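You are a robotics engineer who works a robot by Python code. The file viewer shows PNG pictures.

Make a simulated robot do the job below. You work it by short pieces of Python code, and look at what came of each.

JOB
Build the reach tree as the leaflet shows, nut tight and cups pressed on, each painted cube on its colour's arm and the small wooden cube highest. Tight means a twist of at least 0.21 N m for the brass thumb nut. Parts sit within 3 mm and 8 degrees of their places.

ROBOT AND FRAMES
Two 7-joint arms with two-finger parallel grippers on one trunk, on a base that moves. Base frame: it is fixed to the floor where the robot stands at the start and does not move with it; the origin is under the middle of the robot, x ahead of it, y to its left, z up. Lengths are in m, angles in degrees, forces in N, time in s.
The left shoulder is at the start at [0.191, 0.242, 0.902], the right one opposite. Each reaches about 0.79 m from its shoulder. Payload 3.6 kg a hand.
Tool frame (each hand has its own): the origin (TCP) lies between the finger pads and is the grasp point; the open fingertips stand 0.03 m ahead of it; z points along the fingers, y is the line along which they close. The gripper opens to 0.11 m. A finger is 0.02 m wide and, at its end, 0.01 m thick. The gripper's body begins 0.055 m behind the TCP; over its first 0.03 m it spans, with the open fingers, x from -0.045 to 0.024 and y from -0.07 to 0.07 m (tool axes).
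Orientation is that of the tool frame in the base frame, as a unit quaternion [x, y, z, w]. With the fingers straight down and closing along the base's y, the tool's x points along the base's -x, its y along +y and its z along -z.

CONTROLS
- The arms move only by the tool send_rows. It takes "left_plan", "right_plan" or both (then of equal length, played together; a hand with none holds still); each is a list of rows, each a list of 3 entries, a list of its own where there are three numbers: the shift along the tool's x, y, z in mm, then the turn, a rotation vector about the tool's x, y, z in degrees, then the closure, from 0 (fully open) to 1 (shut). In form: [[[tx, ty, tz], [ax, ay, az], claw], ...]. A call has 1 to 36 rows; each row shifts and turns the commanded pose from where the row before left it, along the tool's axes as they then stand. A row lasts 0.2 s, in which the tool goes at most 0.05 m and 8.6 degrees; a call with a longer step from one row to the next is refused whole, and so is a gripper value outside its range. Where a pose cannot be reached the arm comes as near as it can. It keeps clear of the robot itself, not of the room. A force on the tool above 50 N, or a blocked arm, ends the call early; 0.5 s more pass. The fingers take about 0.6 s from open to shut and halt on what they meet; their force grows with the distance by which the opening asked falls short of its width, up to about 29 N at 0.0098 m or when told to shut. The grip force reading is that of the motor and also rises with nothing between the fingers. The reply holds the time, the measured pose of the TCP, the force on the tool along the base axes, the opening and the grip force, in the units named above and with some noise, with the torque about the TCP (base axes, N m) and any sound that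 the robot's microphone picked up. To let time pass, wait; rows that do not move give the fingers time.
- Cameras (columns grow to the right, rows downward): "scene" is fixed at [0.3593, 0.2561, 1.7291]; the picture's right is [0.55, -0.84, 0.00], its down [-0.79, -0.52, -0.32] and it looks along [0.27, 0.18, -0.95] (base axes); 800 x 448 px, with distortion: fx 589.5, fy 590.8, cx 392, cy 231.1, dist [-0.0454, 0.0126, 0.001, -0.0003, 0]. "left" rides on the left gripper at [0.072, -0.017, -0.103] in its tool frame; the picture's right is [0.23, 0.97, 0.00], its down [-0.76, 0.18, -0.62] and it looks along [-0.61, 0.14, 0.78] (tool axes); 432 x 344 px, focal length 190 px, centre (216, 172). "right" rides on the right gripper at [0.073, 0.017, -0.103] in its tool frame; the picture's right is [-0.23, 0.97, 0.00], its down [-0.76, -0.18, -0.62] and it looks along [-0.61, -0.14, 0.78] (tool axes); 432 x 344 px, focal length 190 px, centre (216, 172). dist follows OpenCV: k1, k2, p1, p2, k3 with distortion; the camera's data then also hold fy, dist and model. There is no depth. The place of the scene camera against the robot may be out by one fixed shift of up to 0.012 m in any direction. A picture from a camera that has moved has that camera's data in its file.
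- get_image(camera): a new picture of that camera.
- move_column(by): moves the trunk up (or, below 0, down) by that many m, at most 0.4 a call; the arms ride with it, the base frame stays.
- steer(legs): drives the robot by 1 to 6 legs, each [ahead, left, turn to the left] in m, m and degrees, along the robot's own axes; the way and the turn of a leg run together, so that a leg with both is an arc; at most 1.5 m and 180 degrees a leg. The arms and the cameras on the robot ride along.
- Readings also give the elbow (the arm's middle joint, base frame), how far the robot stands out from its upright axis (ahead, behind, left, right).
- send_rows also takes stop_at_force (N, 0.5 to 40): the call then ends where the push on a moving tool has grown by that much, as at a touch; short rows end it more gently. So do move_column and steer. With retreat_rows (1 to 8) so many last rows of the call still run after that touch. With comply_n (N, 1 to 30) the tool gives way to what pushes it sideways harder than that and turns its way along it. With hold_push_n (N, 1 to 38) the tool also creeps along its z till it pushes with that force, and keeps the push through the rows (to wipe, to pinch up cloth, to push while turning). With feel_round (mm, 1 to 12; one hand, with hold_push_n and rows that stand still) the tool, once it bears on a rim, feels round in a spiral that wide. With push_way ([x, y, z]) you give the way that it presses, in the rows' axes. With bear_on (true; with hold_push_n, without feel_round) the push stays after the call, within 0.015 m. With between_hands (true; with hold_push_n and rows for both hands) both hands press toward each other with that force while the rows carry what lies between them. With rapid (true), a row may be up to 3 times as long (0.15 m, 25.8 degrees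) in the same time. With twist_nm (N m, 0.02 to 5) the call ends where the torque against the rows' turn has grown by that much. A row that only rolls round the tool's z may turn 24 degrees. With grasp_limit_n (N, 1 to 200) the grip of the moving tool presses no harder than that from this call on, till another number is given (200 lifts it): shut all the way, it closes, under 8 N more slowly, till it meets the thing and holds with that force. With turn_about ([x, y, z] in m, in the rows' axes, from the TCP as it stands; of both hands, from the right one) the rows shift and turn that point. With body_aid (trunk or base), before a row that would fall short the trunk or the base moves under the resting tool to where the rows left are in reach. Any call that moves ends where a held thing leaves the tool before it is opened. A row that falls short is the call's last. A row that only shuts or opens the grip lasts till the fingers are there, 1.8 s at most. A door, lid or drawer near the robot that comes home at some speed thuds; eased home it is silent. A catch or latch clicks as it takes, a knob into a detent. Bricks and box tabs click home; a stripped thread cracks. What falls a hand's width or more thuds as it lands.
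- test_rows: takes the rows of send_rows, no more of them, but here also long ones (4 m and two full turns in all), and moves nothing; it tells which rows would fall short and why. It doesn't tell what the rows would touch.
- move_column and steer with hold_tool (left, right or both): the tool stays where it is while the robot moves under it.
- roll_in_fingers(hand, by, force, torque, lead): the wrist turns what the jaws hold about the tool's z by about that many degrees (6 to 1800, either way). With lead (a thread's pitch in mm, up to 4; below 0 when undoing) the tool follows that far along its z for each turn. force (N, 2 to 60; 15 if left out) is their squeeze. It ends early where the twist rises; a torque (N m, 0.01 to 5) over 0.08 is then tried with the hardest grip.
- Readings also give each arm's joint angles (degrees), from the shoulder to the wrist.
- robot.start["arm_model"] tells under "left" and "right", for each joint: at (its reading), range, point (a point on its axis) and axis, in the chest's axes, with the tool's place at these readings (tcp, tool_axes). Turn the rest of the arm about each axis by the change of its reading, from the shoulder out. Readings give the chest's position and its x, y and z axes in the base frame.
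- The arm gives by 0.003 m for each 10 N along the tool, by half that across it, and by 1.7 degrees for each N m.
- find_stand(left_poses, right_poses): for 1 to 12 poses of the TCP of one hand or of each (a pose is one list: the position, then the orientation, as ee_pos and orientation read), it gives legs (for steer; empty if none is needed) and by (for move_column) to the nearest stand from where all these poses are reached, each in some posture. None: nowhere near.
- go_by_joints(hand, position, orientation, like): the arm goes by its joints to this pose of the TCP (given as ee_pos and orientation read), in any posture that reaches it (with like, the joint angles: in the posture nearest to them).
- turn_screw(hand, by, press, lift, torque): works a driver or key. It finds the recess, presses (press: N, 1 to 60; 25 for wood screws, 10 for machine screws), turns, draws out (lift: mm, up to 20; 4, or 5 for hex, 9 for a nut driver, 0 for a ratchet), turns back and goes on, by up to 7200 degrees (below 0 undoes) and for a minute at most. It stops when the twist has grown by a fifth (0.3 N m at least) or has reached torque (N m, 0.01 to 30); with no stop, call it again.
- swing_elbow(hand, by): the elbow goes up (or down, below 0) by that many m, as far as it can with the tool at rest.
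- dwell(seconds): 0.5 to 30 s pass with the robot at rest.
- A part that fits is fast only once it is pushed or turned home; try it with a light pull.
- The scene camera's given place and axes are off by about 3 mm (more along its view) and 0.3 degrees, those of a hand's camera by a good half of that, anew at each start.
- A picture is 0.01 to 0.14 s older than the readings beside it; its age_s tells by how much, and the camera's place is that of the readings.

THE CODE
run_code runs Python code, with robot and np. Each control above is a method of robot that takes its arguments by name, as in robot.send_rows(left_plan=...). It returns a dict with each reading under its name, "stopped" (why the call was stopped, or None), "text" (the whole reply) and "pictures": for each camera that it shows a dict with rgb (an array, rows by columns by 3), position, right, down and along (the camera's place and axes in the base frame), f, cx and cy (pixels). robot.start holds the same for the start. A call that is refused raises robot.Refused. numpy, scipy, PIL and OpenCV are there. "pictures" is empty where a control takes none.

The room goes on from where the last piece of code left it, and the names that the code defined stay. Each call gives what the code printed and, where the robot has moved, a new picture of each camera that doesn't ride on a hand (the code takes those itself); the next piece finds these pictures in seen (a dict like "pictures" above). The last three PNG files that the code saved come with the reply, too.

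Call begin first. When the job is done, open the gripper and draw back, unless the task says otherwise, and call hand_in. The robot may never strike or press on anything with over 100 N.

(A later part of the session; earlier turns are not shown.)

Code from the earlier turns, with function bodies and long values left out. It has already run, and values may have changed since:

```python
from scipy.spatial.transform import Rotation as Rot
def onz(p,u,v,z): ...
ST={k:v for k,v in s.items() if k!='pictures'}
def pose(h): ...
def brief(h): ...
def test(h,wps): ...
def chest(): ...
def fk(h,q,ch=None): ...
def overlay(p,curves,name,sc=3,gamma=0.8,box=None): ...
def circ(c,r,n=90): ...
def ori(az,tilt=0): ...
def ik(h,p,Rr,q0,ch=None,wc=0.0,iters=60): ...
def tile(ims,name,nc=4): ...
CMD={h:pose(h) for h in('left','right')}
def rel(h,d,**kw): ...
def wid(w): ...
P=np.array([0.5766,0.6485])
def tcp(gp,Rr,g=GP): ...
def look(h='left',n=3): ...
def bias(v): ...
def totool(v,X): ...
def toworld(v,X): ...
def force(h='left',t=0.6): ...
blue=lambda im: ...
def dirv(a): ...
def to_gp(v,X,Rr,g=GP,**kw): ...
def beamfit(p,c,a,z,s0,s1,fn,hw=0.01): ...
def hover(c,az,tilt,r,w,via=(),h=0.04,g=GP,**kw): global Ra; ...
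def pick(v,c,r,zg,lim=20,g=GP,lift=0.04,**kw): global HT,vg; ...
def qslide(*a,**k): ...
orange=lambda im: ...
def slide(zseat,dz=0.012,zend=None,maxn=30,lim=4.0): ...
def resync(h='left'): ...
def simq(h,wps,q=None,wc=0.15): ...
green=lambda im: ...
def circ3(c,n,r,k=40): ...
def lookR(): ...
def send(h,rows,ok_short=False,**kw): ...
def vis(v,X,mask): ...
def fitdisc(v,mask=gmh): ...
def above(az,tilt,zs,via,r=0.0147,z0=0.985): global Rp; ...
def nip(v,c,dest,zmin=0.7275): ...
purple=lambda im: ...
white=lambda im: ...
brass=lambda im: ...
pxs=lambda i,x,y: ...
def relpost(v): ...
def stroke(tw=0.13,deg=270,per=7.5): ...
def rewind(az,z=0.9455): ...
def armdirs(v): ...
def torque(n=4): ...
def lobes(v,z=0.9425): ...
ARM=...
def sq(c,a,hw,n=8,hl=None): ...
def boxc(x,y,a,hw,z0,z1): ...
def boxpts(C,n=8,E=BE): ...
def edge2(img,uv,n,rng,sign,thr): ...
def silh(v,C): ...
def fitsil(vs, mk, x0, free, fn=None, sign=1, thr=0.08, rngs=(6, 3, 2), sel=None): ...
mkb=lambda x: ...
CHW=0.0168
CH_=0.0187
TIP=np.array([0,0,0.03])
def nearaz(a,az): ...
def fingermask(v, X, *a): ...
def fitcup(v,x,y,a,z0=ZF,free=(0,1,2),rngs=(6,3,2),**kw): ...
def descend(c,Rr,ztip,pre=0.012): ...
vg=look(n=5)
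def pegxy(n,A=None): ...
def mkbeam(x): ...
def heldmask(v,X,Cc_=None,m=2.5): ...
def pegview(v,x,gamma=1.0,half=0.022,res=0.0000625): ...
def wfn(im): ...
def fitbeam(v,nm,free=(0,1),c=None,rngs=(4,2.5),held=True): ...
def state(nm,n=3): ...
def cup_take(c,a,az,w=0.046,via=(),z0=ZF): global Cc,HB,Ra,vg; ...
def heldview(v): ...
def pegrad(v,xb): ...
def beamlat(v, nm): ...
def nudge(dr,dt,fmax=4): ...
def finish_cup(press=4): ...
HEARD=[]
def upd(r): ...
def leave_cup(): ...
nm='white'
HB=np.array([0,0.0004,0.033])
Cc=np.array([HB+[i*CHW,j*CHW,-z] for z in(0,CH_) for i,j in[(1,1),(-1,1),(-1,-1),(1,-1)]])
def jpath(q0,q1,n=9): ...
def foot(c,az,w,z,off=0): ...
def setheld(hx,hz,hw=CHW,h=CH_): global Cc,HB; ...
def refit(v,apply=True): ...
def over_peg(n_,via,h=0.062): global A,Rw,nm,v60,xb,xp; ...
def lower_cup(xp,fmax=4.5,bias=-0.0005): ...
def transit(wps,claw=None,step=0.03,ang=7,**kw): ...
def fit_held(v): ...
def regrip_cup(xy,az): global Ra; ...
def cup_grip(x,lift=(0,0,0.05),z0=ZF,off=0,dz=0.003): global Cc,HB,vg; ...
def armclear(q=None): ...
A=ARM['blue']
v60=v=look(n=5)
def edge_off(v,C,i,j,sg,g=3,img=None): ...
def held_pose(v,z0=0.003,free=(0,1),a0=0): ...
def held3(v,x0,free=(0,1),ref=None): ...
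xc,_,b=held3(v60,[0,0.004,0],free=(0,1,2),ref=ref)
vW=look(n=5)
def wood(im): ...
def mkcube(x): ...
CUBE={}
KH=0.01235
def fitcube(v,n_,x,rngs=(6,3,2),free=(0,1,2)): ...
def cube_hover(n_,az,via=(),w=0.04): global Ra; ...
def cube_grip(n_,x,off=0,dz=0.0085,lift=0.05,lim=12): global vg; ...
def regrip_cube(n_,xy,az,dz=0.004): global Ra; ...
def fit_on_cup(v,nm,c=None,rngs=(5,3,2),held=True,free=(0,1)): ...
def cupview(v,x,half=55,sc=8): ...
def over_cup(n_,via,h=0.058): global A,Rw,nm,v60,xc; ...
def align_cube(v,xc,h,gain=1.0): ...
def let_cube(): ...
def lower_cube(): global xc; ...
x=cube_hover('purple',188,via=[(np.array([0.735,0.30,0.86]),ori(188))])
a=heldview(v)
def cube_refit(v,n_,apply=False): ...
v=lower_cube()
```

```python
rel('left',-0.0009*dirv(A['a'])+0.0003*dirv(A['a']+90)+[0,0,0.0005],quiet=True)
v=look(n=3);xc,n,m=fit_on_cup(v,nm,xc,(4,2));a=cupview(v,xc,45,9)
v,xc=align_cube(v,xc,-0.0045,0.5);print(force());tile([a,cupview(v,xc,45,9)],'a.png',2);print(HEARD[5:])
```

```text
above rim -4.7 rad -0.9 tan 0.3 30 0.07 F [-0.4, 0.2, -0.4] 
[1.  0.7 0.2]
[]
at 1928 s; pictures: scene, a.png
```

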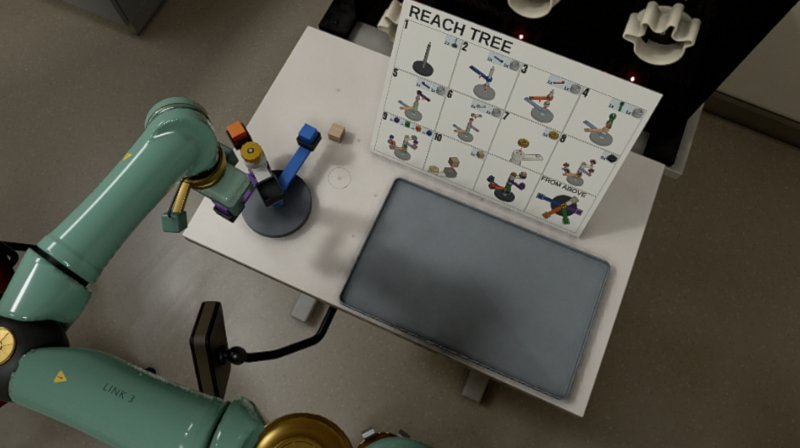

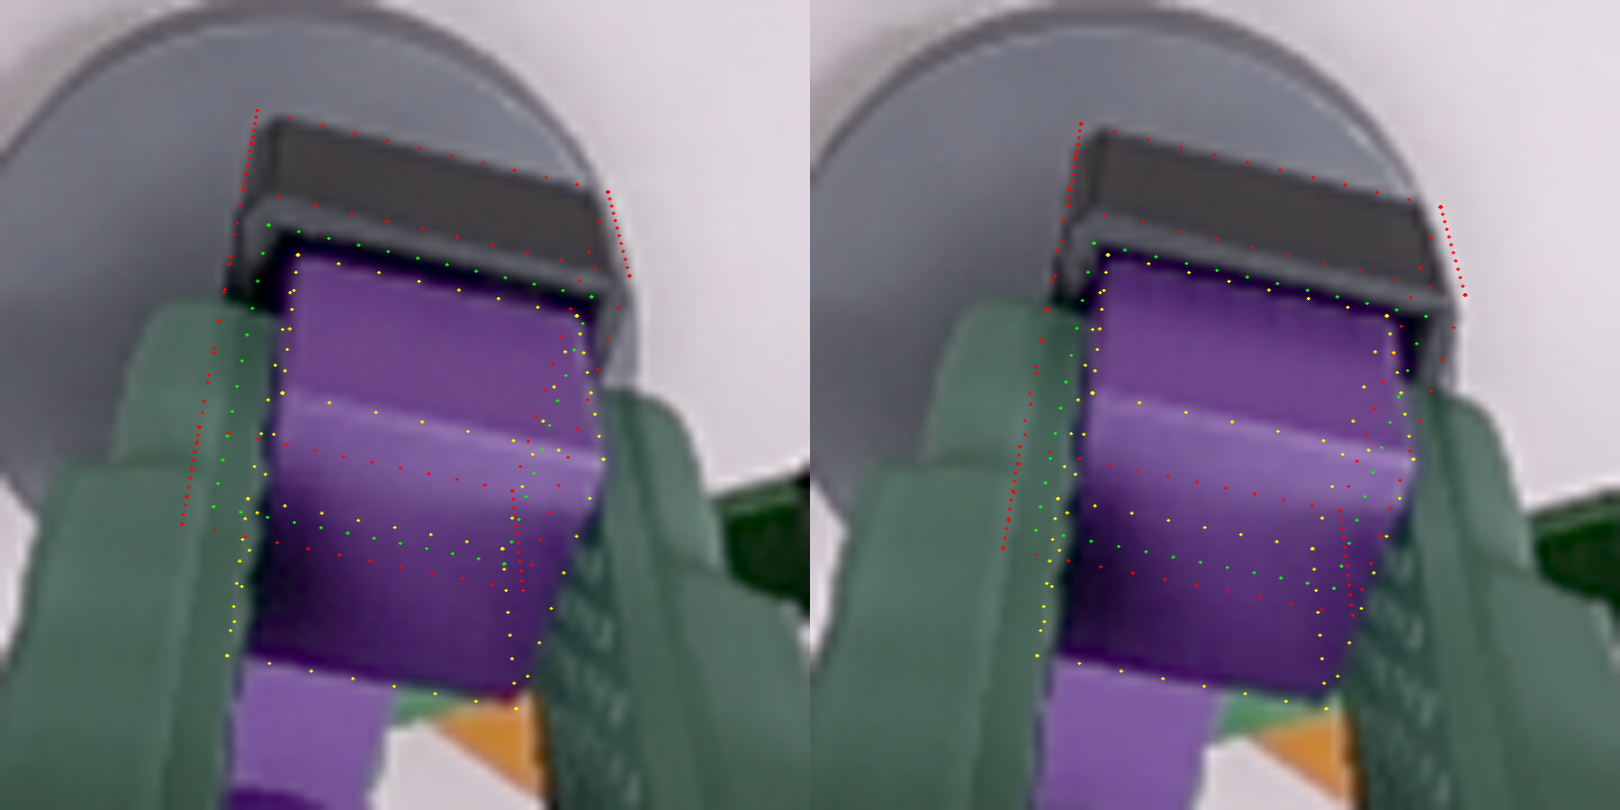

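```python
v=let_cube()
p=CMD['left'][0]
transit([(np.r_[p[:2],1.02],ori(183)),(np.array([0.58,0.56,1.03]),ori(140)),(np.array([0.68,0.57,1.02]),ori(70))])
vL1=look(n=4)
transit([(np.array([0.735,0.645,0.95]),ori(25))]);print(armclear())
vL2=look(n=4)
tile([overlay(vL1,[],None,2,0.8),overlay(vL2,[],None,2,0.8)],'b.png',2)
```

```text
[1.0, 0.8, 0.2]
grip 0.0294 0.0 [0.1, 0.3, 0.8]
grip 0.0424 0.1 [-0.2, 0.3, -0.7]
[  0.4946   0.644  183.       0.0168   0.876    0.8947] 35 0.34
[]
left p=[0.6827 0.5681 1.0209] yaw=-110.4 z=[-0.007 -0.    -1.   ] F=[-1.1, -0.1, -0.2] T=[0.02, -0.03, 0.03] w=0.0424 g=0.0 t=1937.8 err [ 2.7 -1.9  0.9] [-0.   0.4 -0.4] el [0.4  0.59 1.12]
[91.4, 71.4, -61.3, 83.8, 138.5, -140.1, -45.5]
left p=[0.7331 0.6472 0.9474] yaw=-154.8 z=[-0.002 -0.002 -1.   ] F=[0.0, -0.3, 0.6] T=[0.0, 0.02, -0.03] w=0.0424 g=0.2 t=1940.5 err [-1.9  2.2 -2.6] [-0.1  0.1  0.2] el [0.46 0.55 1.08]
[80.7, 57.0, -44.2, 51.0, 110.4, -130.5, -121.4]
{'nut': np.float64(0.171), 'white': np.float64(0.15), 'purple': np.float64(0.196)}
at 1941 s; pictures: scene, a.png, b.png
```

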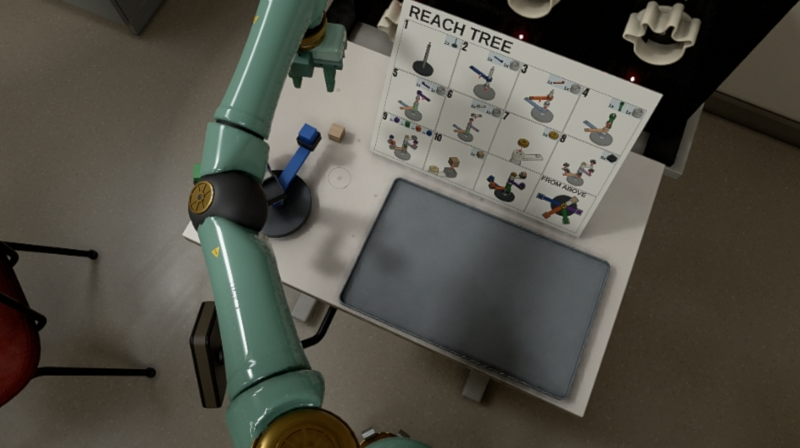

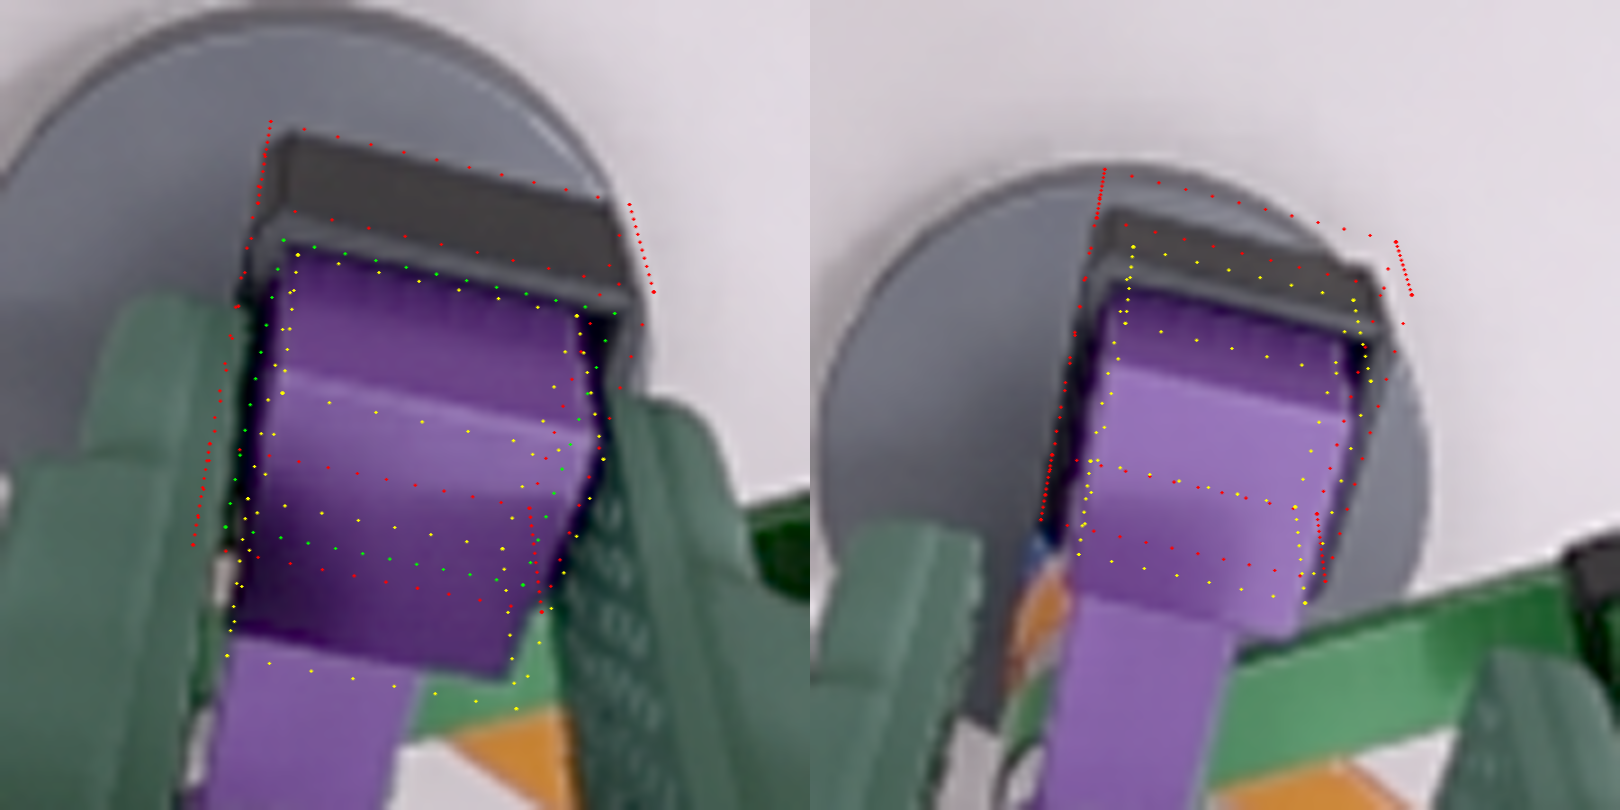

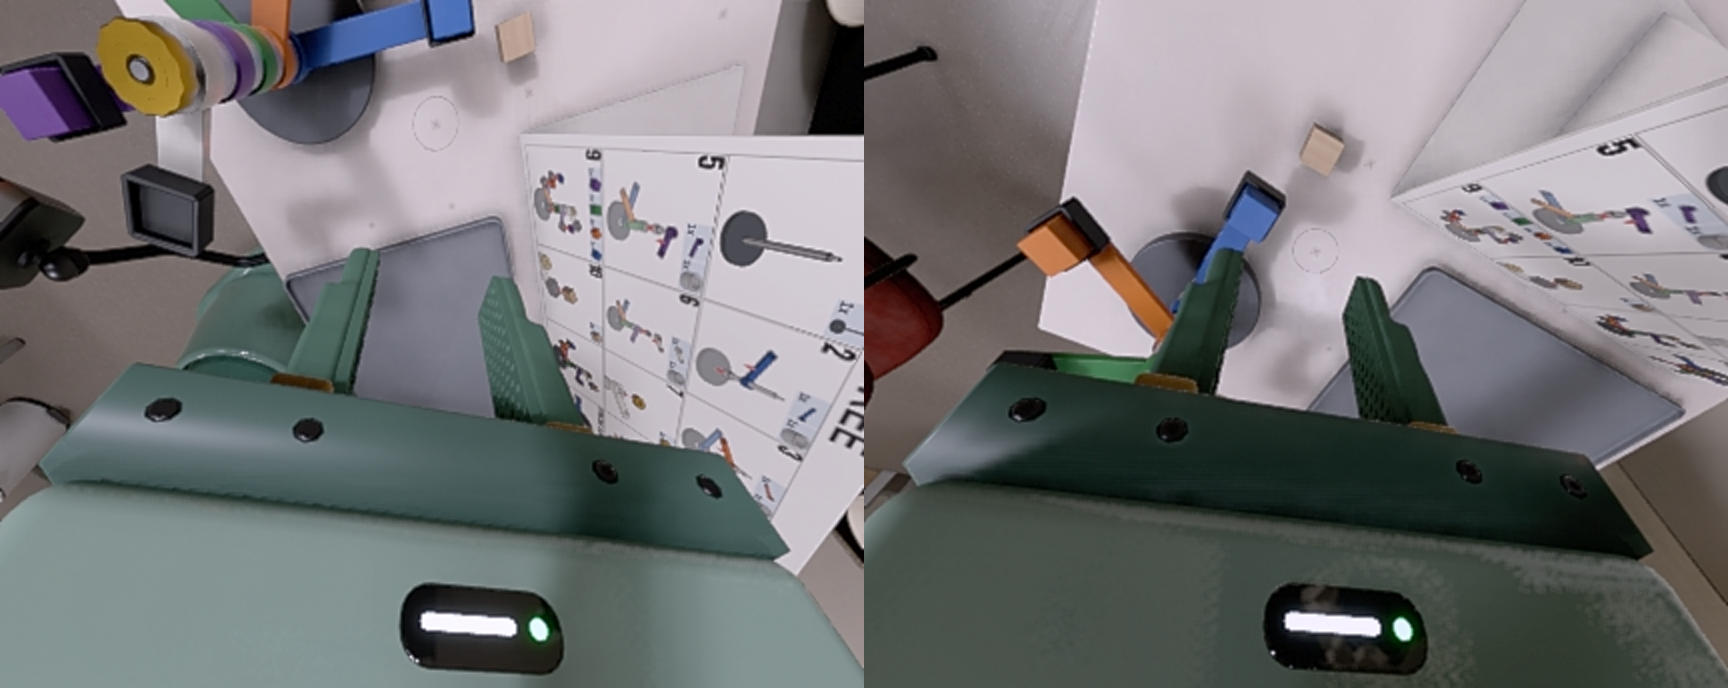

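```python
def rayd(v,u,w): 
    d=v['along']+(u-v['cx'])/v['f']*v['right']+(w-v['cy'])/v['f']*v['down'];return d/np.linalg.norm(d)
def plane(v,a,b):
    n=np.cross(rayd(v,*a),rayd(v,*b));n/=np.linalg.norm(n);return n,n@v['position']
f2=lambda x,y:(x/2-0.25,y/2-0.25)
n1,d1=plane(vL1,f2(521,135),f2(863,137));n2,d2=plane(vL2,f2(528,197),f2(863,78))
print('angle',np.degrees(np.arccos(abs(n1@n2))))
LE=lambda z:np.linalg.solve([n1,n2,[0,0,1]],[d1,d2,z])
for z in(0.7203,0.76,0.81,0.84,0.88,0.99): print(LE(z))
print(onz(vL1,*f2(521,135),0.7203),onz(vL2,*f2(528,197),0.7203),onz(vL1,*f2(742,65),0.7203),onz(vL2,*f2(1528-864,0),0.7203))
# gripper rail corners in the tool frame
o=totool(vL2,vL2['position'])
for u,w in((205,547),(1085,682),(62,695),(1185,825)):
    d=vL2['R'].inv().apply(rayd(vL2,u/3-0.33,w/3-0.33))
    print([np.round(o+d*(z-o[2])/d[2],3) for z in(-0.055,-0.065,-0.075)])
xw,n,m=fitsil([vW,vL2],mkcube,CUBE['white']['x'],[0,1,2],fn=wood,sign=-1,thr=0.03,rngs=(4,2));print(xw,n,m)
for az in(11.6,5):
    R_=ori(az);w=[(tcp([xw[0],xw[1],0.80],R_,TIP),R_),(tcp([xw[0],xw[1],0.725],R_,TIP),R_)];print(test('left',w));simq('left',w)
```

```text
angle 26.07538314339337
[0.7612 0.5659 0.7203]
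[0.7839 0.5698 0.76  ]
[0.8124 0.5746 0.81  ]
[0.8295 0.5775 0.84  ]
[0.8523 0.5814 0.88  ]
[0.9151 0.5921 0.99  ]
[0.7656 0.5653 0.7203] [0.7628 0.5649 0.7203] [0.9517 0.5966 0.7203] [0.9024 0.5886 0.7203]
[array([ 0.021, -0.055, -0.055]), array([ 0.032, -0.047, -0.065]), array([ 0.043, -0.039, -0.075])]
[array([ 0.022,  0.057, -0.055]), array([ 0.032,  0.041, -0.065]), array([ 0.043,  0.026, -0.075])]
[array([-0.013, -0.081, -0.055]), array([ 0.005, -0.068, -0.065]), array([ 0.023, -0.054, -0.075])]
[array([-0.013,  0.106, -0.055]), array([ 0.005,  0.08 , -0.065]), array([ 0.024,  0.054, -0.075])]
[ 0.7553  0.6381 11.5123  0.0122  0.7203] 89 0.13
left hand would fall short: row 2 (row 2: joint 7 at its end (1 is at the shoulder); short by 0.011 m and 0.0 degrees; the last pose is in reach with the trunk moved by -0.1 m; with body_aid the robot looks for a place from which the rows are in reach)
[  75.   47.  -45.   34.   94. -107. -154.] 0.0 el [0.49 0.52 1.04] wr [0.76 0.64 1.02]
[  78.   35.  -45.    6.   83.  -87. -172.] 0.0057 el [0.53 0.47 1.04] wr [0.75 0.63 0.95]
left hand would fall short: row 2 (row 2: joint 7 at its end (1 is at the shoulder); short by 0.02 m and 0.0 degrees; the last pose is in reach with the trunk moved by -0.1 m; with body_aid the robot looks for a place from which the rows are in reach)
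[  74.   47.  -44.   34.   93. -107. -161.] 0.0 el [0.49 0.52 1.04] wr [0.76 0.64 1.02]
[  78.   36.  -46.    7.   84.  -88. -172.] 0.0102 el [0.53 0.47 1.04] wr [0.75 0.63 0.95]
at 1941 s; pictures: scene
```

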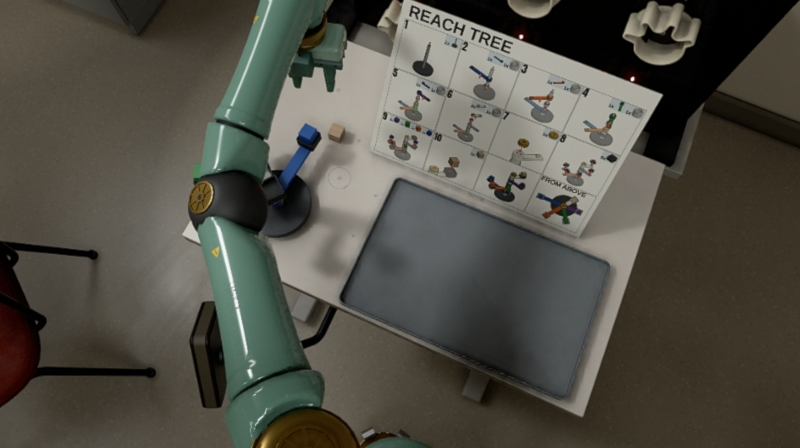

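```python
c0,C0=chest();print(c0)
def chest_at(dz,dx=0,dy=0):
    k=dz/0.04;return c0+k*np.array([-0.0136,0,0.040])+[dx,dy,0],Rot.from_rotvec([0,-k*0.0393,0]).as_matrix()@C0
def clear_q(q,ch):
    pts=fk('left',q,ch)[2];out=[]
    for X in(np.r_[P,0.9434],pegxy('white')+[0,0,0.019]+0.017*dirv(290)):
        d=[]
        for a_,b_ in[(pts[1],pts[3]),(pts[3],pts[5])]:
            t=np.clip((X-a_)@(b_-a_)/((b_-a_)@(b_-a_)),0,1);d.append(np.linalg.norm(a_+t*(b_-a_)-X))
        out.append(round(min(d),3))
    return out,np.round(pts[3],2)
R_=ori(11.6);pg=tcp([xw[0]-0.001,xw[1],0.7263],R_,TIP)
for dz,dx,dy in[(-0.03,0,0),(-0.05,0,0),(0,0,0.05),(0,0.01,0.08),(0.03,0.02,0.09),(0,0.04,0),(0,0.03,0.03)]:
    ch=chest_at(dz,dx,dy)
    for q3 in(-45,-80):
        q,e=ik('left',pg,R_,np.array([70,50,q3,40,100,-90,-160.]),ch,wc=0.0)
        print((dz,dx,dy),np.round(q),round(e,4),*clear_q(q,ch))
```

```text
[0.2623 0.0611 1.1325]
(-0.03, 0, 0) [  73.   48.  -50.   33.   96.  -98. -158.] 0.0 [np.float64(0.09), np.float64(0.058)] [0.5  0.52 1.  ]
(-0.03, 0, 0) [  79.   50.  -72.   33.  110.  -92. -159.] 0.0 [np.float64(0.091), np.float64(0.068)] [0.5  0.52 1.02]
(-0.05, 0, 0) [  72.   52.  -50.   42.   99. -103. -152.] 0.0 [np.float64(0.078), np.float64(0.042)] [0.49 0.53 0.98]
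(-0.05, 0, 0) [  81.   55.  -72.   42.  110.  -95. -154.] 0.0 [np.float64(0.079), np.float64(0.056)] [0.49 0.54 1.  ]
(0, 0, 0.05) [  67.   46.  -52.   41.   95.  -95. -150.] 0.0 [np.float64(0.071), np.float64(0.059)] [0.48 0.56 1.01]
(0, 0, 0.05) [  74.   49.  -74.   41.  107.  -87. -151.] 0.0 [np.float64(0.076), np.float64(0.076)] [0.49 0.57 1.03]
(0, 0.01, 0.08) [  62.   50.  -53.   55.   97.  -97. -140.] 0.0 [np.float64(0.049), np.float64(0.067)] [0.47 0.61 1.  ]
(0, 0.01, 0.08) [  73.   53.  -75.   55.  106.  -87. -142.] 0.0 [np.float64(0.061), np.float64(0.087)] [0.48 0.61 1.03]
(0.03, 0.02, 0.09) [  59.   47.  -54.   52.   94.  -92. -142.] 0.0 [np.float64(0.058), np.float64(0.077)] [0.48 0.6  1.02]
(0.03, 0.02, 0.09) [  69.   50.  -76.   51.  104.  -83. -144.] 0.0 [np.float64(0.071), np.float64(0.097)] [0.49 0.61 1.05]
(0, 0.04, 0) [  62.   53.  -50.   45.   98.  -94. -155.] 0.0 [np.float64(0.082), np.float64(0.062)] [0.49 0.54 1.01]
(0, 0.04, 0) [  71.   56.  -73.   45.  109.  -86. -157.] 0.0 [np.float64(0.088), np.float64(0.079)] [0.5  0.55 1.04]
(0, 0.03, 0.03) [  61.   53.  -51.   50.   98.  -95. -149.] 0.0 [np.float64(0.067), np.float64(0.06)] [0.48 0.57 1.01]
(0, 0.03, 0.03) [  71.   56.  -74.   50.  108.  -86. -150.] 0.0 [np.float64(0.075), np.float64(0.08)] [0.49 0.58 1.04]
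at 1941 s; pictures: none, as the robot has not moved
```

```python
r=upd(robot.steer(legs=[[0.01,0.055,0]]));print(r['stopped'],ST['robot x, y, heading'],brief('left'),ST['chest position'])
for h in('left','right'): CMD[h]=pose(h)
resync()
CUBE['white']['x']=np.array([xw[0],xw[1],xw[2],KH,0.7203])
R_=ori(11.5)
transit([(np.array([0.754,0.640,0.92]),R_),(np.array([0.754,0.638,0.86]),R_)],claw=wid(0.04),step=0.015,ang=5)
print(armclear(),ST['left_elbow'])
r=upd(robot.swing_elbow(hand='left',by=0.03));print(r['stopped'],ST['left_joint angles'],ST['left_elbow'],armclear())
w=[(tcp([xw[0]-0.001,xw[1],0.7253],R_,TIP),R_)];print(test('left',w));simq('left',w)
v=look(n=4);x,n,m=fitcube(v,'white',CUBE['white']['x'],rngs=(6,3,2));print(x,n,m,toworld(v,TIP))
overlay(v,[(boxpts(mkcube(x)),(255,0,0)),(np.array([LE(z) for z in np.arange(0.72,0.95,0.005)]),(0,0,255))],'a.png',3,0.8);
```

```text
None [0.2011, 0.1183, 0.2] left p=[0.7457 0.6993 0.9476] yaw=-154.9 z=[ 0.  0. -1.] F=[-0.2, -0.5, 0.0] T=[0.01, -0.05, 0.0] w=0.0424 g=0.1 t=1942.5 [0.2726, 0.1147, 1.1328]
left p=[0.7534 0.6377 0.8597] yaw=-168.4 z=[-0.     0.004 -1.   ] F=[-0.1, 0.0, -0.3] T=[0.01, -0.01, 0.03] w=0.0398 g=0.2 t=1945.6 err [-0.6 -0.3 -0.3] [0.2 0.  0.1] el [0.46 0.6  1.04]
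[66.7, 54.8, -42.8, 61.9, 104.1, -117.4, -131.0]
{'nut': np.float64(0.103), 'white': np.float64(0.093), 'purple': np.float64(0.133)} [0.4639, 0.601, 1.0359]
None [76.5, 58.8, -63.0, 61.9, 110.5, -107.3, -133.8] [0.465, 0.6107, 1.0644] {'nut': np.float64(0.119), 'white': np.float64(0.117), 'purple': np.float64(0.157)}
every row is in reach
[  66.   50.  -60.   48.  100.  -92. -147.] 0.0 el [0.48 0.58 1.02] wr [0.75 0.64 0.95]
[ 0.7545  0.6392 11.1811  0.0123  0.7203] 46 0.12 [0.7542 0.6386 0.8304]
at 1947 s; pictures: scene, a.png
```

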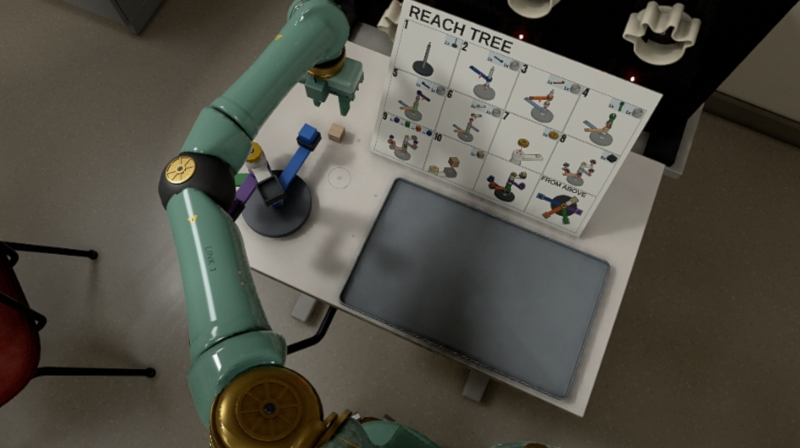

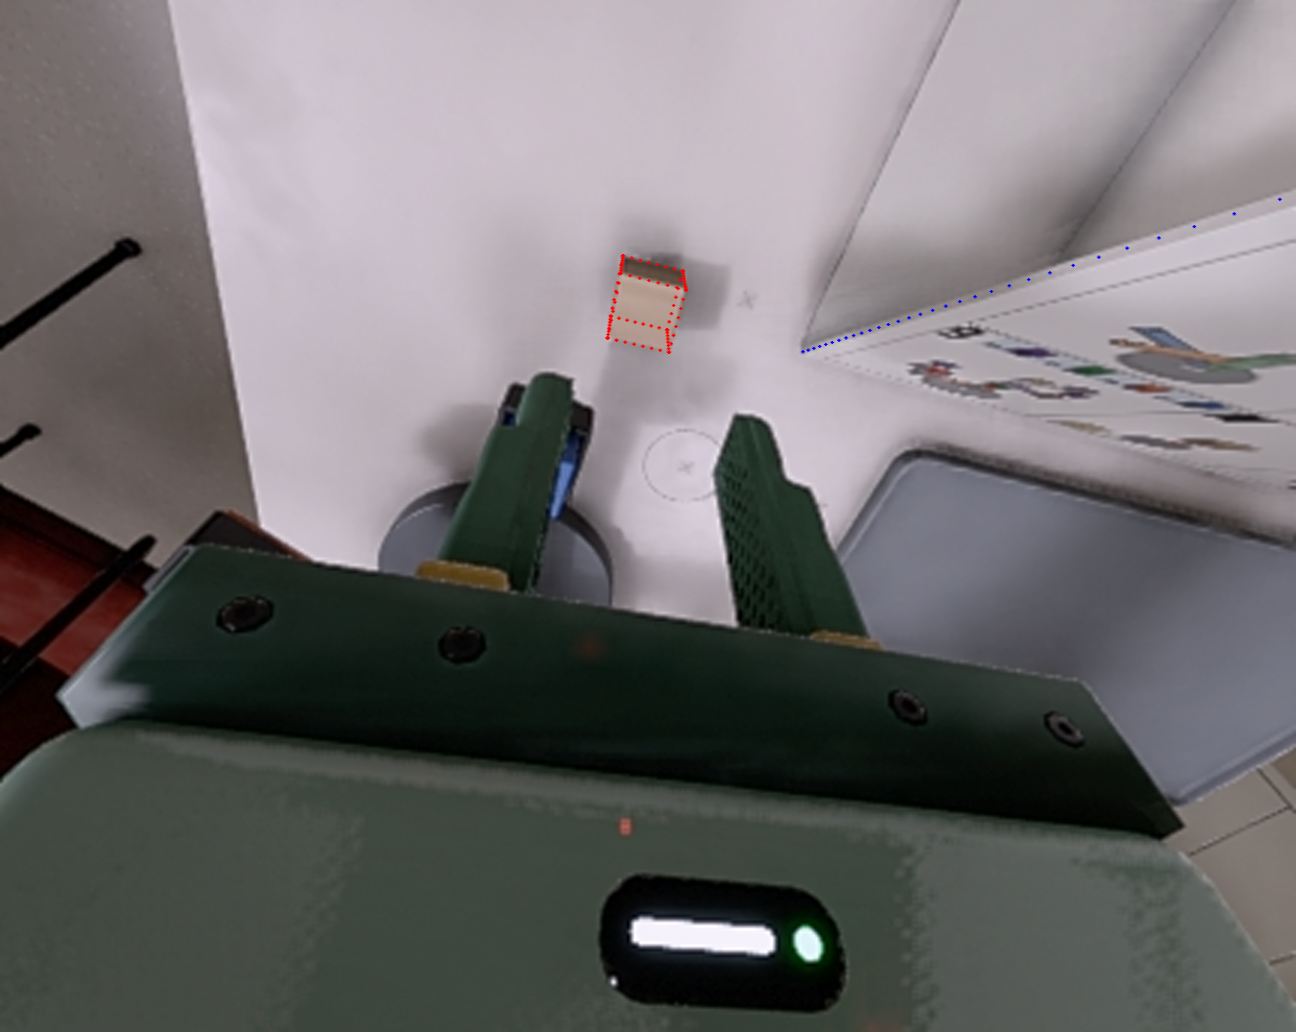

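```python
r=upd(robot.swing_elbow(hand='left',by=0.02));print(r['stopped'],ST['left_joint angles'],ST['left_elbow'],armclear())
Ra=ori(nearaz(x[2],11.5))
for zt in(0.795,0.762):
    v=look();r=to_gp(v,[x[0],x[1],zt],Ra,TIP,step=0.008,stop_at_force=2.5)
    print(r['stopped'],ST['left_joint angles'],ST['left_elbow'],armclear())
    if r['stopped']: break
v=look(n=4);x,n,m=fitcube(v,'white',x,rngs=(4,2));print(x,n,m,toworld(v,TIP))
w=[(tcp([x[0],x[1],0.7253],Ra,TIP),Ra)];print(test('left',w));simq('left',w)
overlay(v,[(boxpts(mkcube(x)),(255,0,0)),(np.array([LE(z) for z in np.arange(0.72,0.95,0.005)]),(0,0,255))],'a.png',3,0.8);
```

```text
None [81.9, 59.8, -72.9, 61.7, 113.4, -102.9, -135.4] [0.4675, 0.6111, 1.0793] {'nut': np.float64(0.127), 'white': np.float64(0.127), 'purple': np.float64(0.168)}
None [77.8, 58.1, -72.3, 58.8, 110.5, -97.5, -139.6] [0.468, 0.6063, 1.0646] {'nut': np.float64(0.105), 'white': np.float64(0.105), 'purple': np.float64(0.151)}
None [76.3, 55.8, -75.3, 54.5, 109.3, -91.3, -143.8] [0.4735, 0.5993, 1.0513] {'nut': np.float64(0.087), 'white': np.float64(0.086), 'purple': np.float64(0.138)}
[ 0.7549  0.6394 12.3272  0.0123  0.7203] 62 0.17 [0.7561 0.6395 0.7611]
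every row is in reach
[  70.   51.  -69.   47.  105.  -89. -149.] 0.0 el [0.48 0.58 1.03] wr [0.76 0.64 0.95]
at 1953 s; pictures: scene, a.png
```

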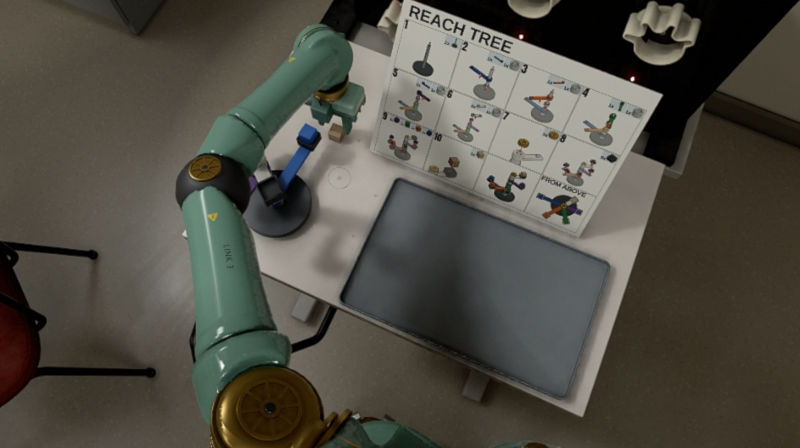

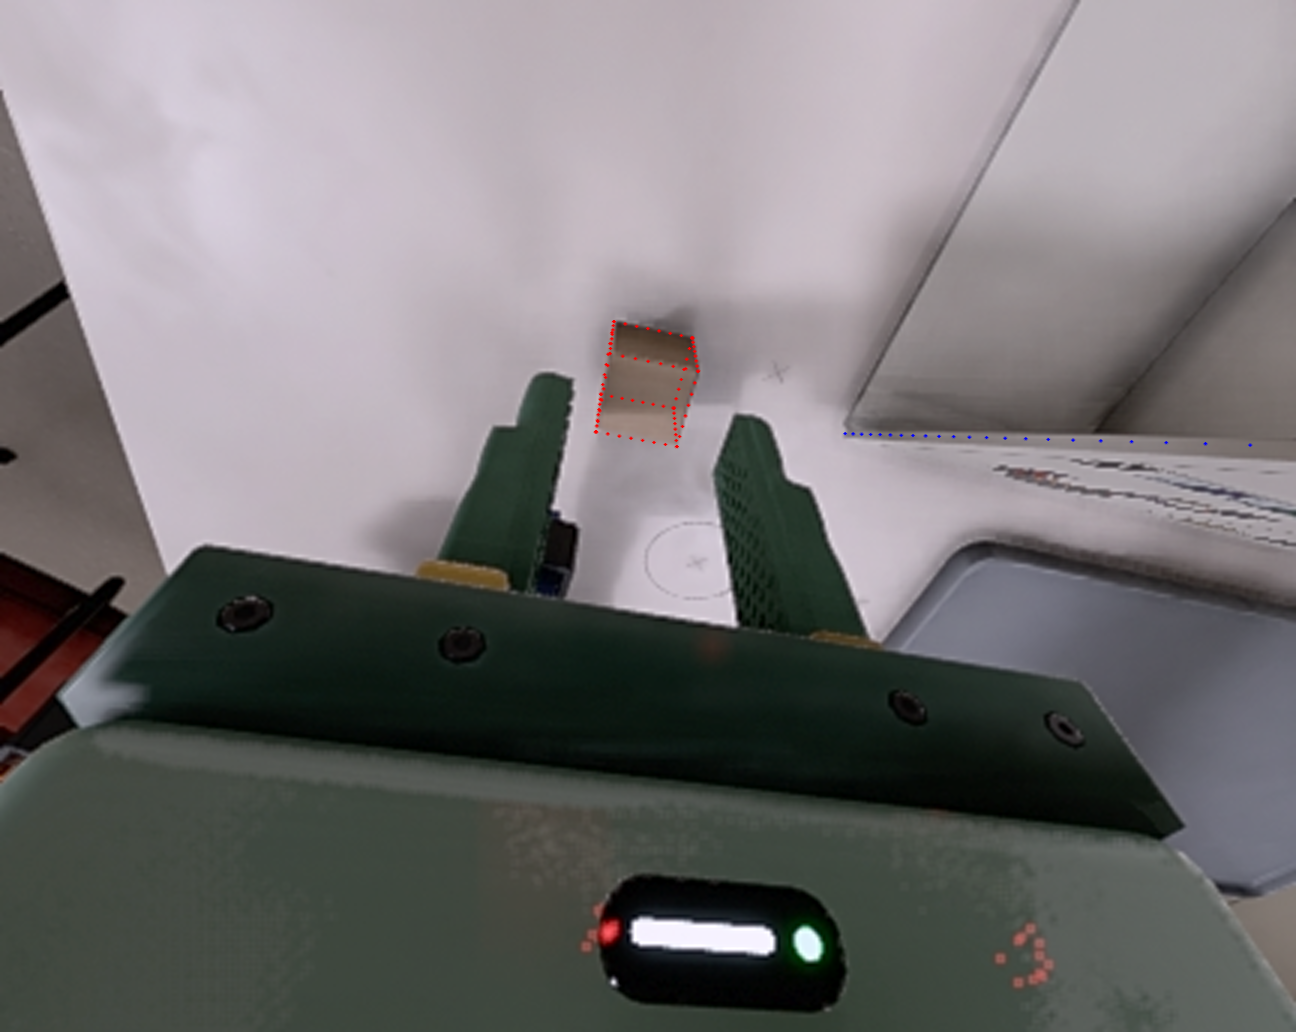

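```python
def armclear2(q=None):
    q=ST['left_joint angles'] if q is None else q
    pts=fk('left',np.array(q))[2];out={}
    a_,b_=pts[4]-(pts[5]-pts[4])*0.4,pts[5]
    for n_,Xs in[('nut',circ(np.r_[P,0.9425],0.015,16)),('white',sq(ARM['white']['cup']+[0,0,CH_],242,CHW,4))]:
        d=[]
        for X in Xs:
            t=np.clip((X-a_)@(b_-a_)/((b_-a_)@(b_-a_)),0,1);d.append(np.linalg.norm(a_+t*(b_-a_)-X))
        out[n_]=round(float(min(d)),3)
    return out
print(armclear2(),armclear2([65.2,60.1,-56.0,49.9,105.1,-96.3,-160.4]))
r=upd(robot.swing_elbow(hand='left',by=0.025));print(r['stopped'],ST['left_joint angles'],ST['left_elbow'],armclear(),armclear2())
q,e=ik('left',tcp([x[0],x[1],0.7263],Ra,TIP),Ra,np.array(ST['left_joint angles']),wc=0.0);print(np.round(q),armclear2(q))
Ra=ori(11.6)
```

```text
{'nut': 0.076, 'white': 0.095} {'nut': 0.064, 'white': 0.095}
None [87.2, 56.5, -96.5, 54.9, 118.0, -83.2, -146.6] [0.4835, 0.6008, 1.0763] {'nut': np.float64(0.1), 'white': np.float64(0.103), 'purple': np.float64(0.157)} {'nut': 0.092, 'white': 0.113}
[  83.   53.  -96.   49.  118.  -79. -151.] {'nut': 0.07, 'white': 0.09}
at 1954 s; pictures: scene
```

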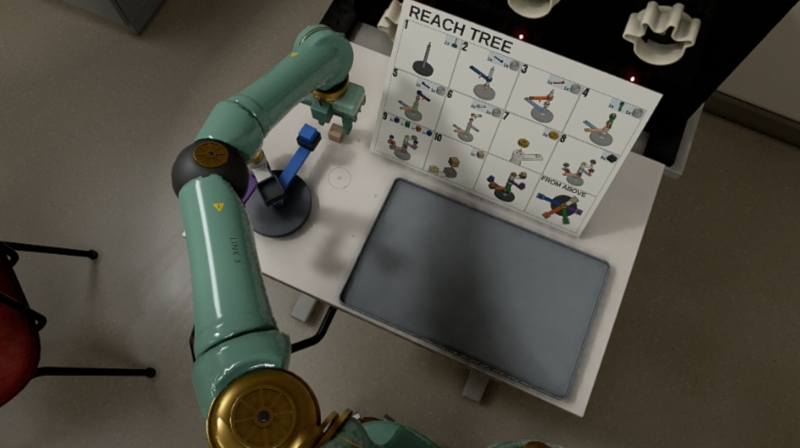

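```python
v=cube_grip('white',x,dz=0.0058,lift=0.09)
a=heldview(v);print(armclear2(),HEARD[5:])
transit([(np.array([0.745,0.635,0.93]),ori(14)),(np.array([0.70,0.58,1.01]),ori(45))],step=0.018,ang=4)
v=look(n=4);cube_refit(v,'white');tile([a,heldview(v)],'a.png',2)
A=ARM['white'];Rw=ori(A['a']);tg=tcp(A['cup']+[0,0,0.062],Rw,HB)
via=[(np.array([0.67,0.53,1.02]),ori(120)),(np.array([0.61,0.53,1.02]),ori(200)),(np.r_[tg[:2],1.02],Rw)]
print(tg,test('left',via+[(tg,Rw),(tg-[0,0,0.055],Rw)]));simq('left',via+[(tg,Rw),(tg-[0,0,0.055],Rw)])
```

```text
pre [0.7549 0.6404 0.7402]
at [0.7543 0.639  0.7252] [0.  0.6 0.2]
[ 0.7538  0.6387 13.0127  0.0123  0.7203] 74 0.31
grip 0.0243 10.3 [0.6, -0.7, -0.5]
HB [-0.0006  0.0004  0.0346]
held: as dx 0.13 (29, 0.28)  as dz 0.78 (29, 0.25) both [-0.97  2.23] 0.0242 10.7
held: as dx 0.02 (29, 0.23)  as dz 0.84 (29, 0.44) both [-1.29  2.74] 0.0242 10.5
held: as dx 0.02 (29, 0.23)  as dz 0.84 (29, 0.44) both [-1.29  2.74] 0.0242 10.5
{'nut': 0.129, 'white': 0.149} []
left p=[0.6994 0.579  1.0099] yaw=-134.8 z=[-0.003  0.001 -1.   ] F=[-0.4, 0.7, -0.4] T=[-0.03, -0.03, 0.0] w=0.0242 g=11.1 t=1968.5 err [-0.6 -1.  -0.1] [0.1 0.1 0.2] el [0.42 0.64 1.17]
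[121.7, 70.4, -104.4, 89.2, 135.9, -116.9, -77.2]
held: as dx 0.09 (23, 0.21)  as dz 0.45 (23, 0.28) both [-1.06  2.42] 0.0242 10.8
[0.5457 0.5915 1.0109] every row is in reach
[ 124.   72. -104.  102.  138. -119.    9.] 0.0 el [0.41 0.64 1.17] wr [0.67 0.53 1.21]
[ 125.   82. -101.  115.  141. -124.   97.] 0.0 el [0.36 0.66 1.16] wr [0.61 0.53 1.21]
[ 114.   98.  -87.  119.  145. -133.  133.] 0.0 el [0.28 0.67 1.13] wr [0.55 0.59 1.21]
[ 100.   98.  -76.  119.  141. -127.  129.] 0.0 el [0.27 0.67 1.14] wr [0.55 0.59 1.2 ]
[  92.  100.  -79.  121.  128. -110.  119.] 0.0 el [0.27 0.67 1.14] wr [0.55 0.59 1.15]
at 1969 s; pictures: scene, a.png
```

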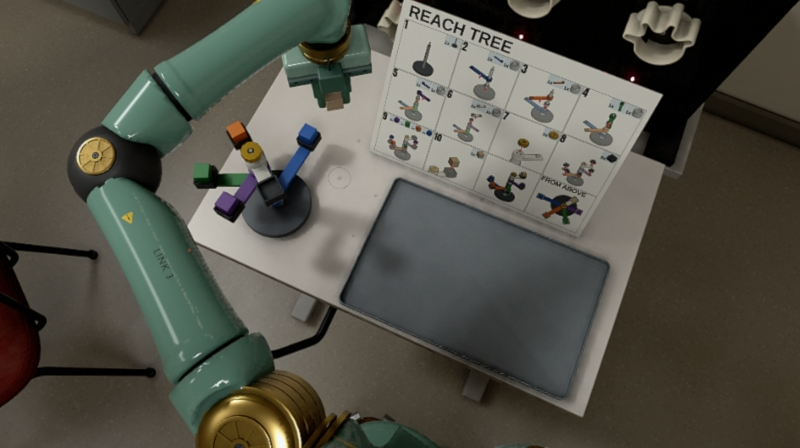

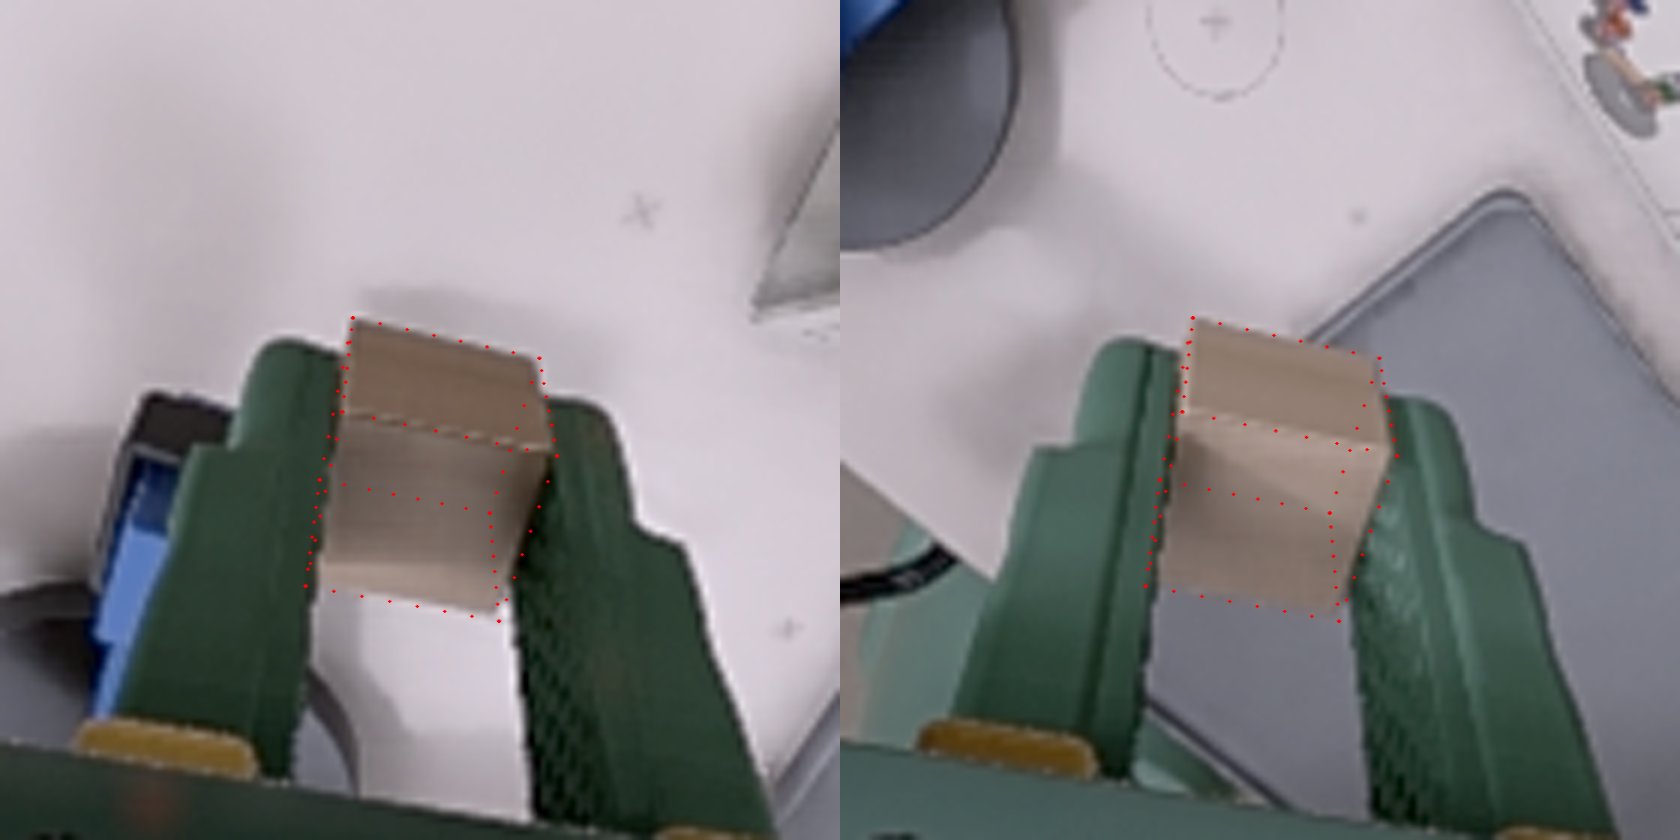

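```python
setheld(HB[0]-0.0003,HB[2]+0.001,KH,2*KH)
over_cup('white',via,h=0.062)
```

```text
left p=[0.5453 0.591  1.0112] yaw=62.1 z=[ 0.  0. -1.] F=[0.5, 0.0, -0.9] T=[-0.01, -0.01, 0.01] w=0.0242 g=10.2 t=1980.5 err [-0.3 -0.3 -0.7] [ 0.  -0.   0.1] el [0.28 0.67 1.11]
[0.5449 0.5915 0.975 ] [141.7, 99.2, -113.5, 120.0, 145.2, -137.4, 137.0] {'nut': np.float64(0.258), 'white': np.float64(0.241), 'purple': np.float64(0.261)}
held: as dx 0.08 (29, 0.12)  as dz 0.15 (29, 0.10) both [-0.15  0.39] 0.0242 10.1
[  0.5441   0.5929 242.       0.0168   0.9143   0.933 ] 32 0.1 [-1.4733  0.7016] (array([  0.5442,   0.5929, 242.7002,   0.0168,   0.9143,   0.933 ]), 32, 0.06)
at 1981 s; pictures: scene, a.png
```

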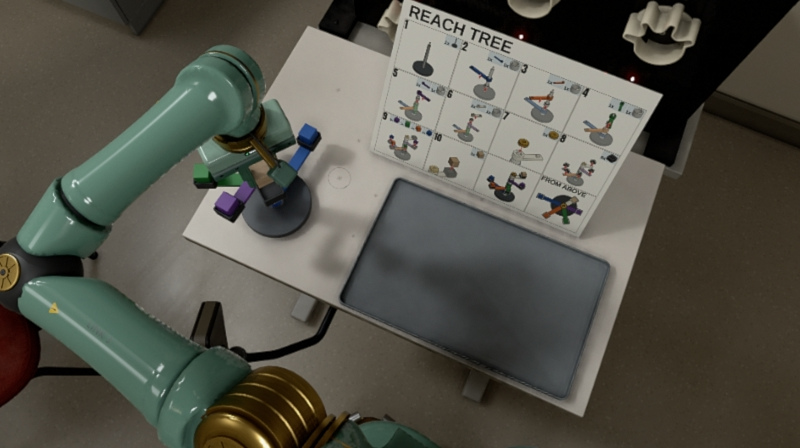

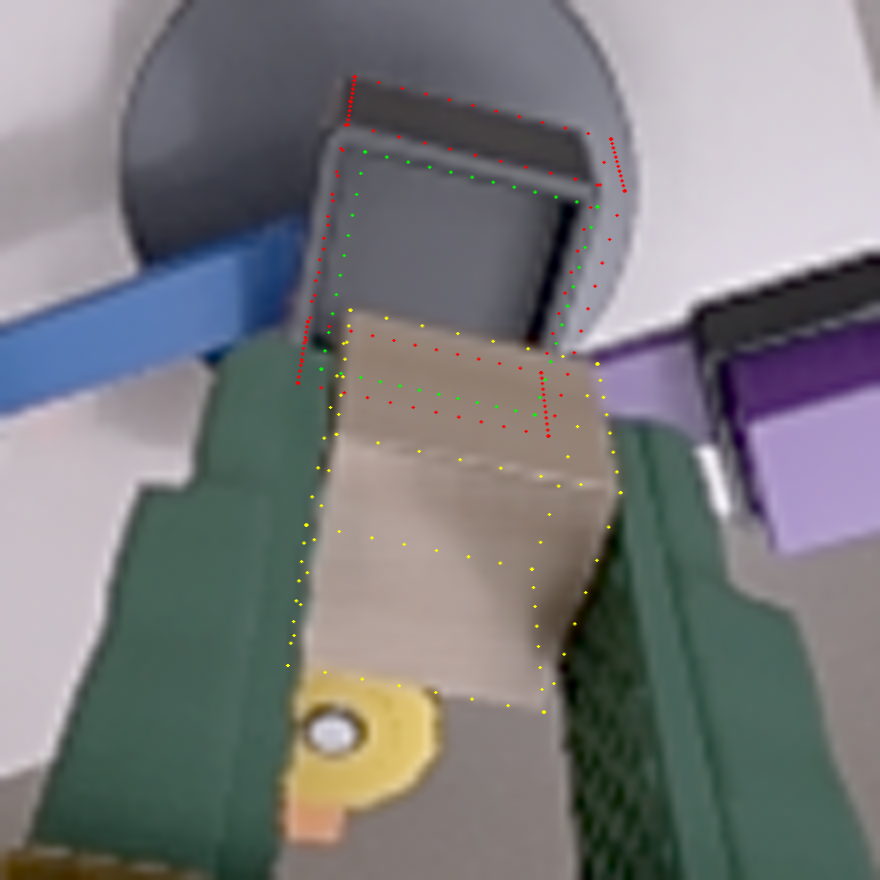

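```python
def fit_on_cup(v,nm,c=None,rngs=(3,2),held=True,free=(0,1)):
    A=ARM[nm];c0=A['cup'];c=c0 if c is None else c
    e=dirv(A['a']+90)
    return fitsil(v,mkb,[c[0],c[1],A['a'],CHW,c0[2],c0[2]+CH_],free,sign=1,thr=0.04,rngs=(2.5,2),sel=lambda v,X,i,j:fingermask(v,X)&(abs(i-j)!=4)&(heldmask(v,X) if held else True)&((X-np.r_[c[:2],0])@e<0.0155))
xc,n,m=fit_on_cup(v60,nm);print(xc,n,m);a=cupview(v60,xc,50,8)
v,xc=align_cube(v60,xc,0.008);cube_refit(v,nm)
tile([a,cupview(v,xc,50,8)],'a.png',2)
```

```text
[  0.5459   0.592  242.       0.0168   0.9143   0.933 ] 20 0.11
above rim 8.8 rad -0.6 tan 0.5 24 0.14 F [0.2, 0.1, 0.4] 
held: as dx 0.13 (29, 0.07)  as dz 0.20 (29, 0.09) both [ 0.22 -0.15] 0.0242 11.0
at 1984 s; pictures: scene, a.png
```

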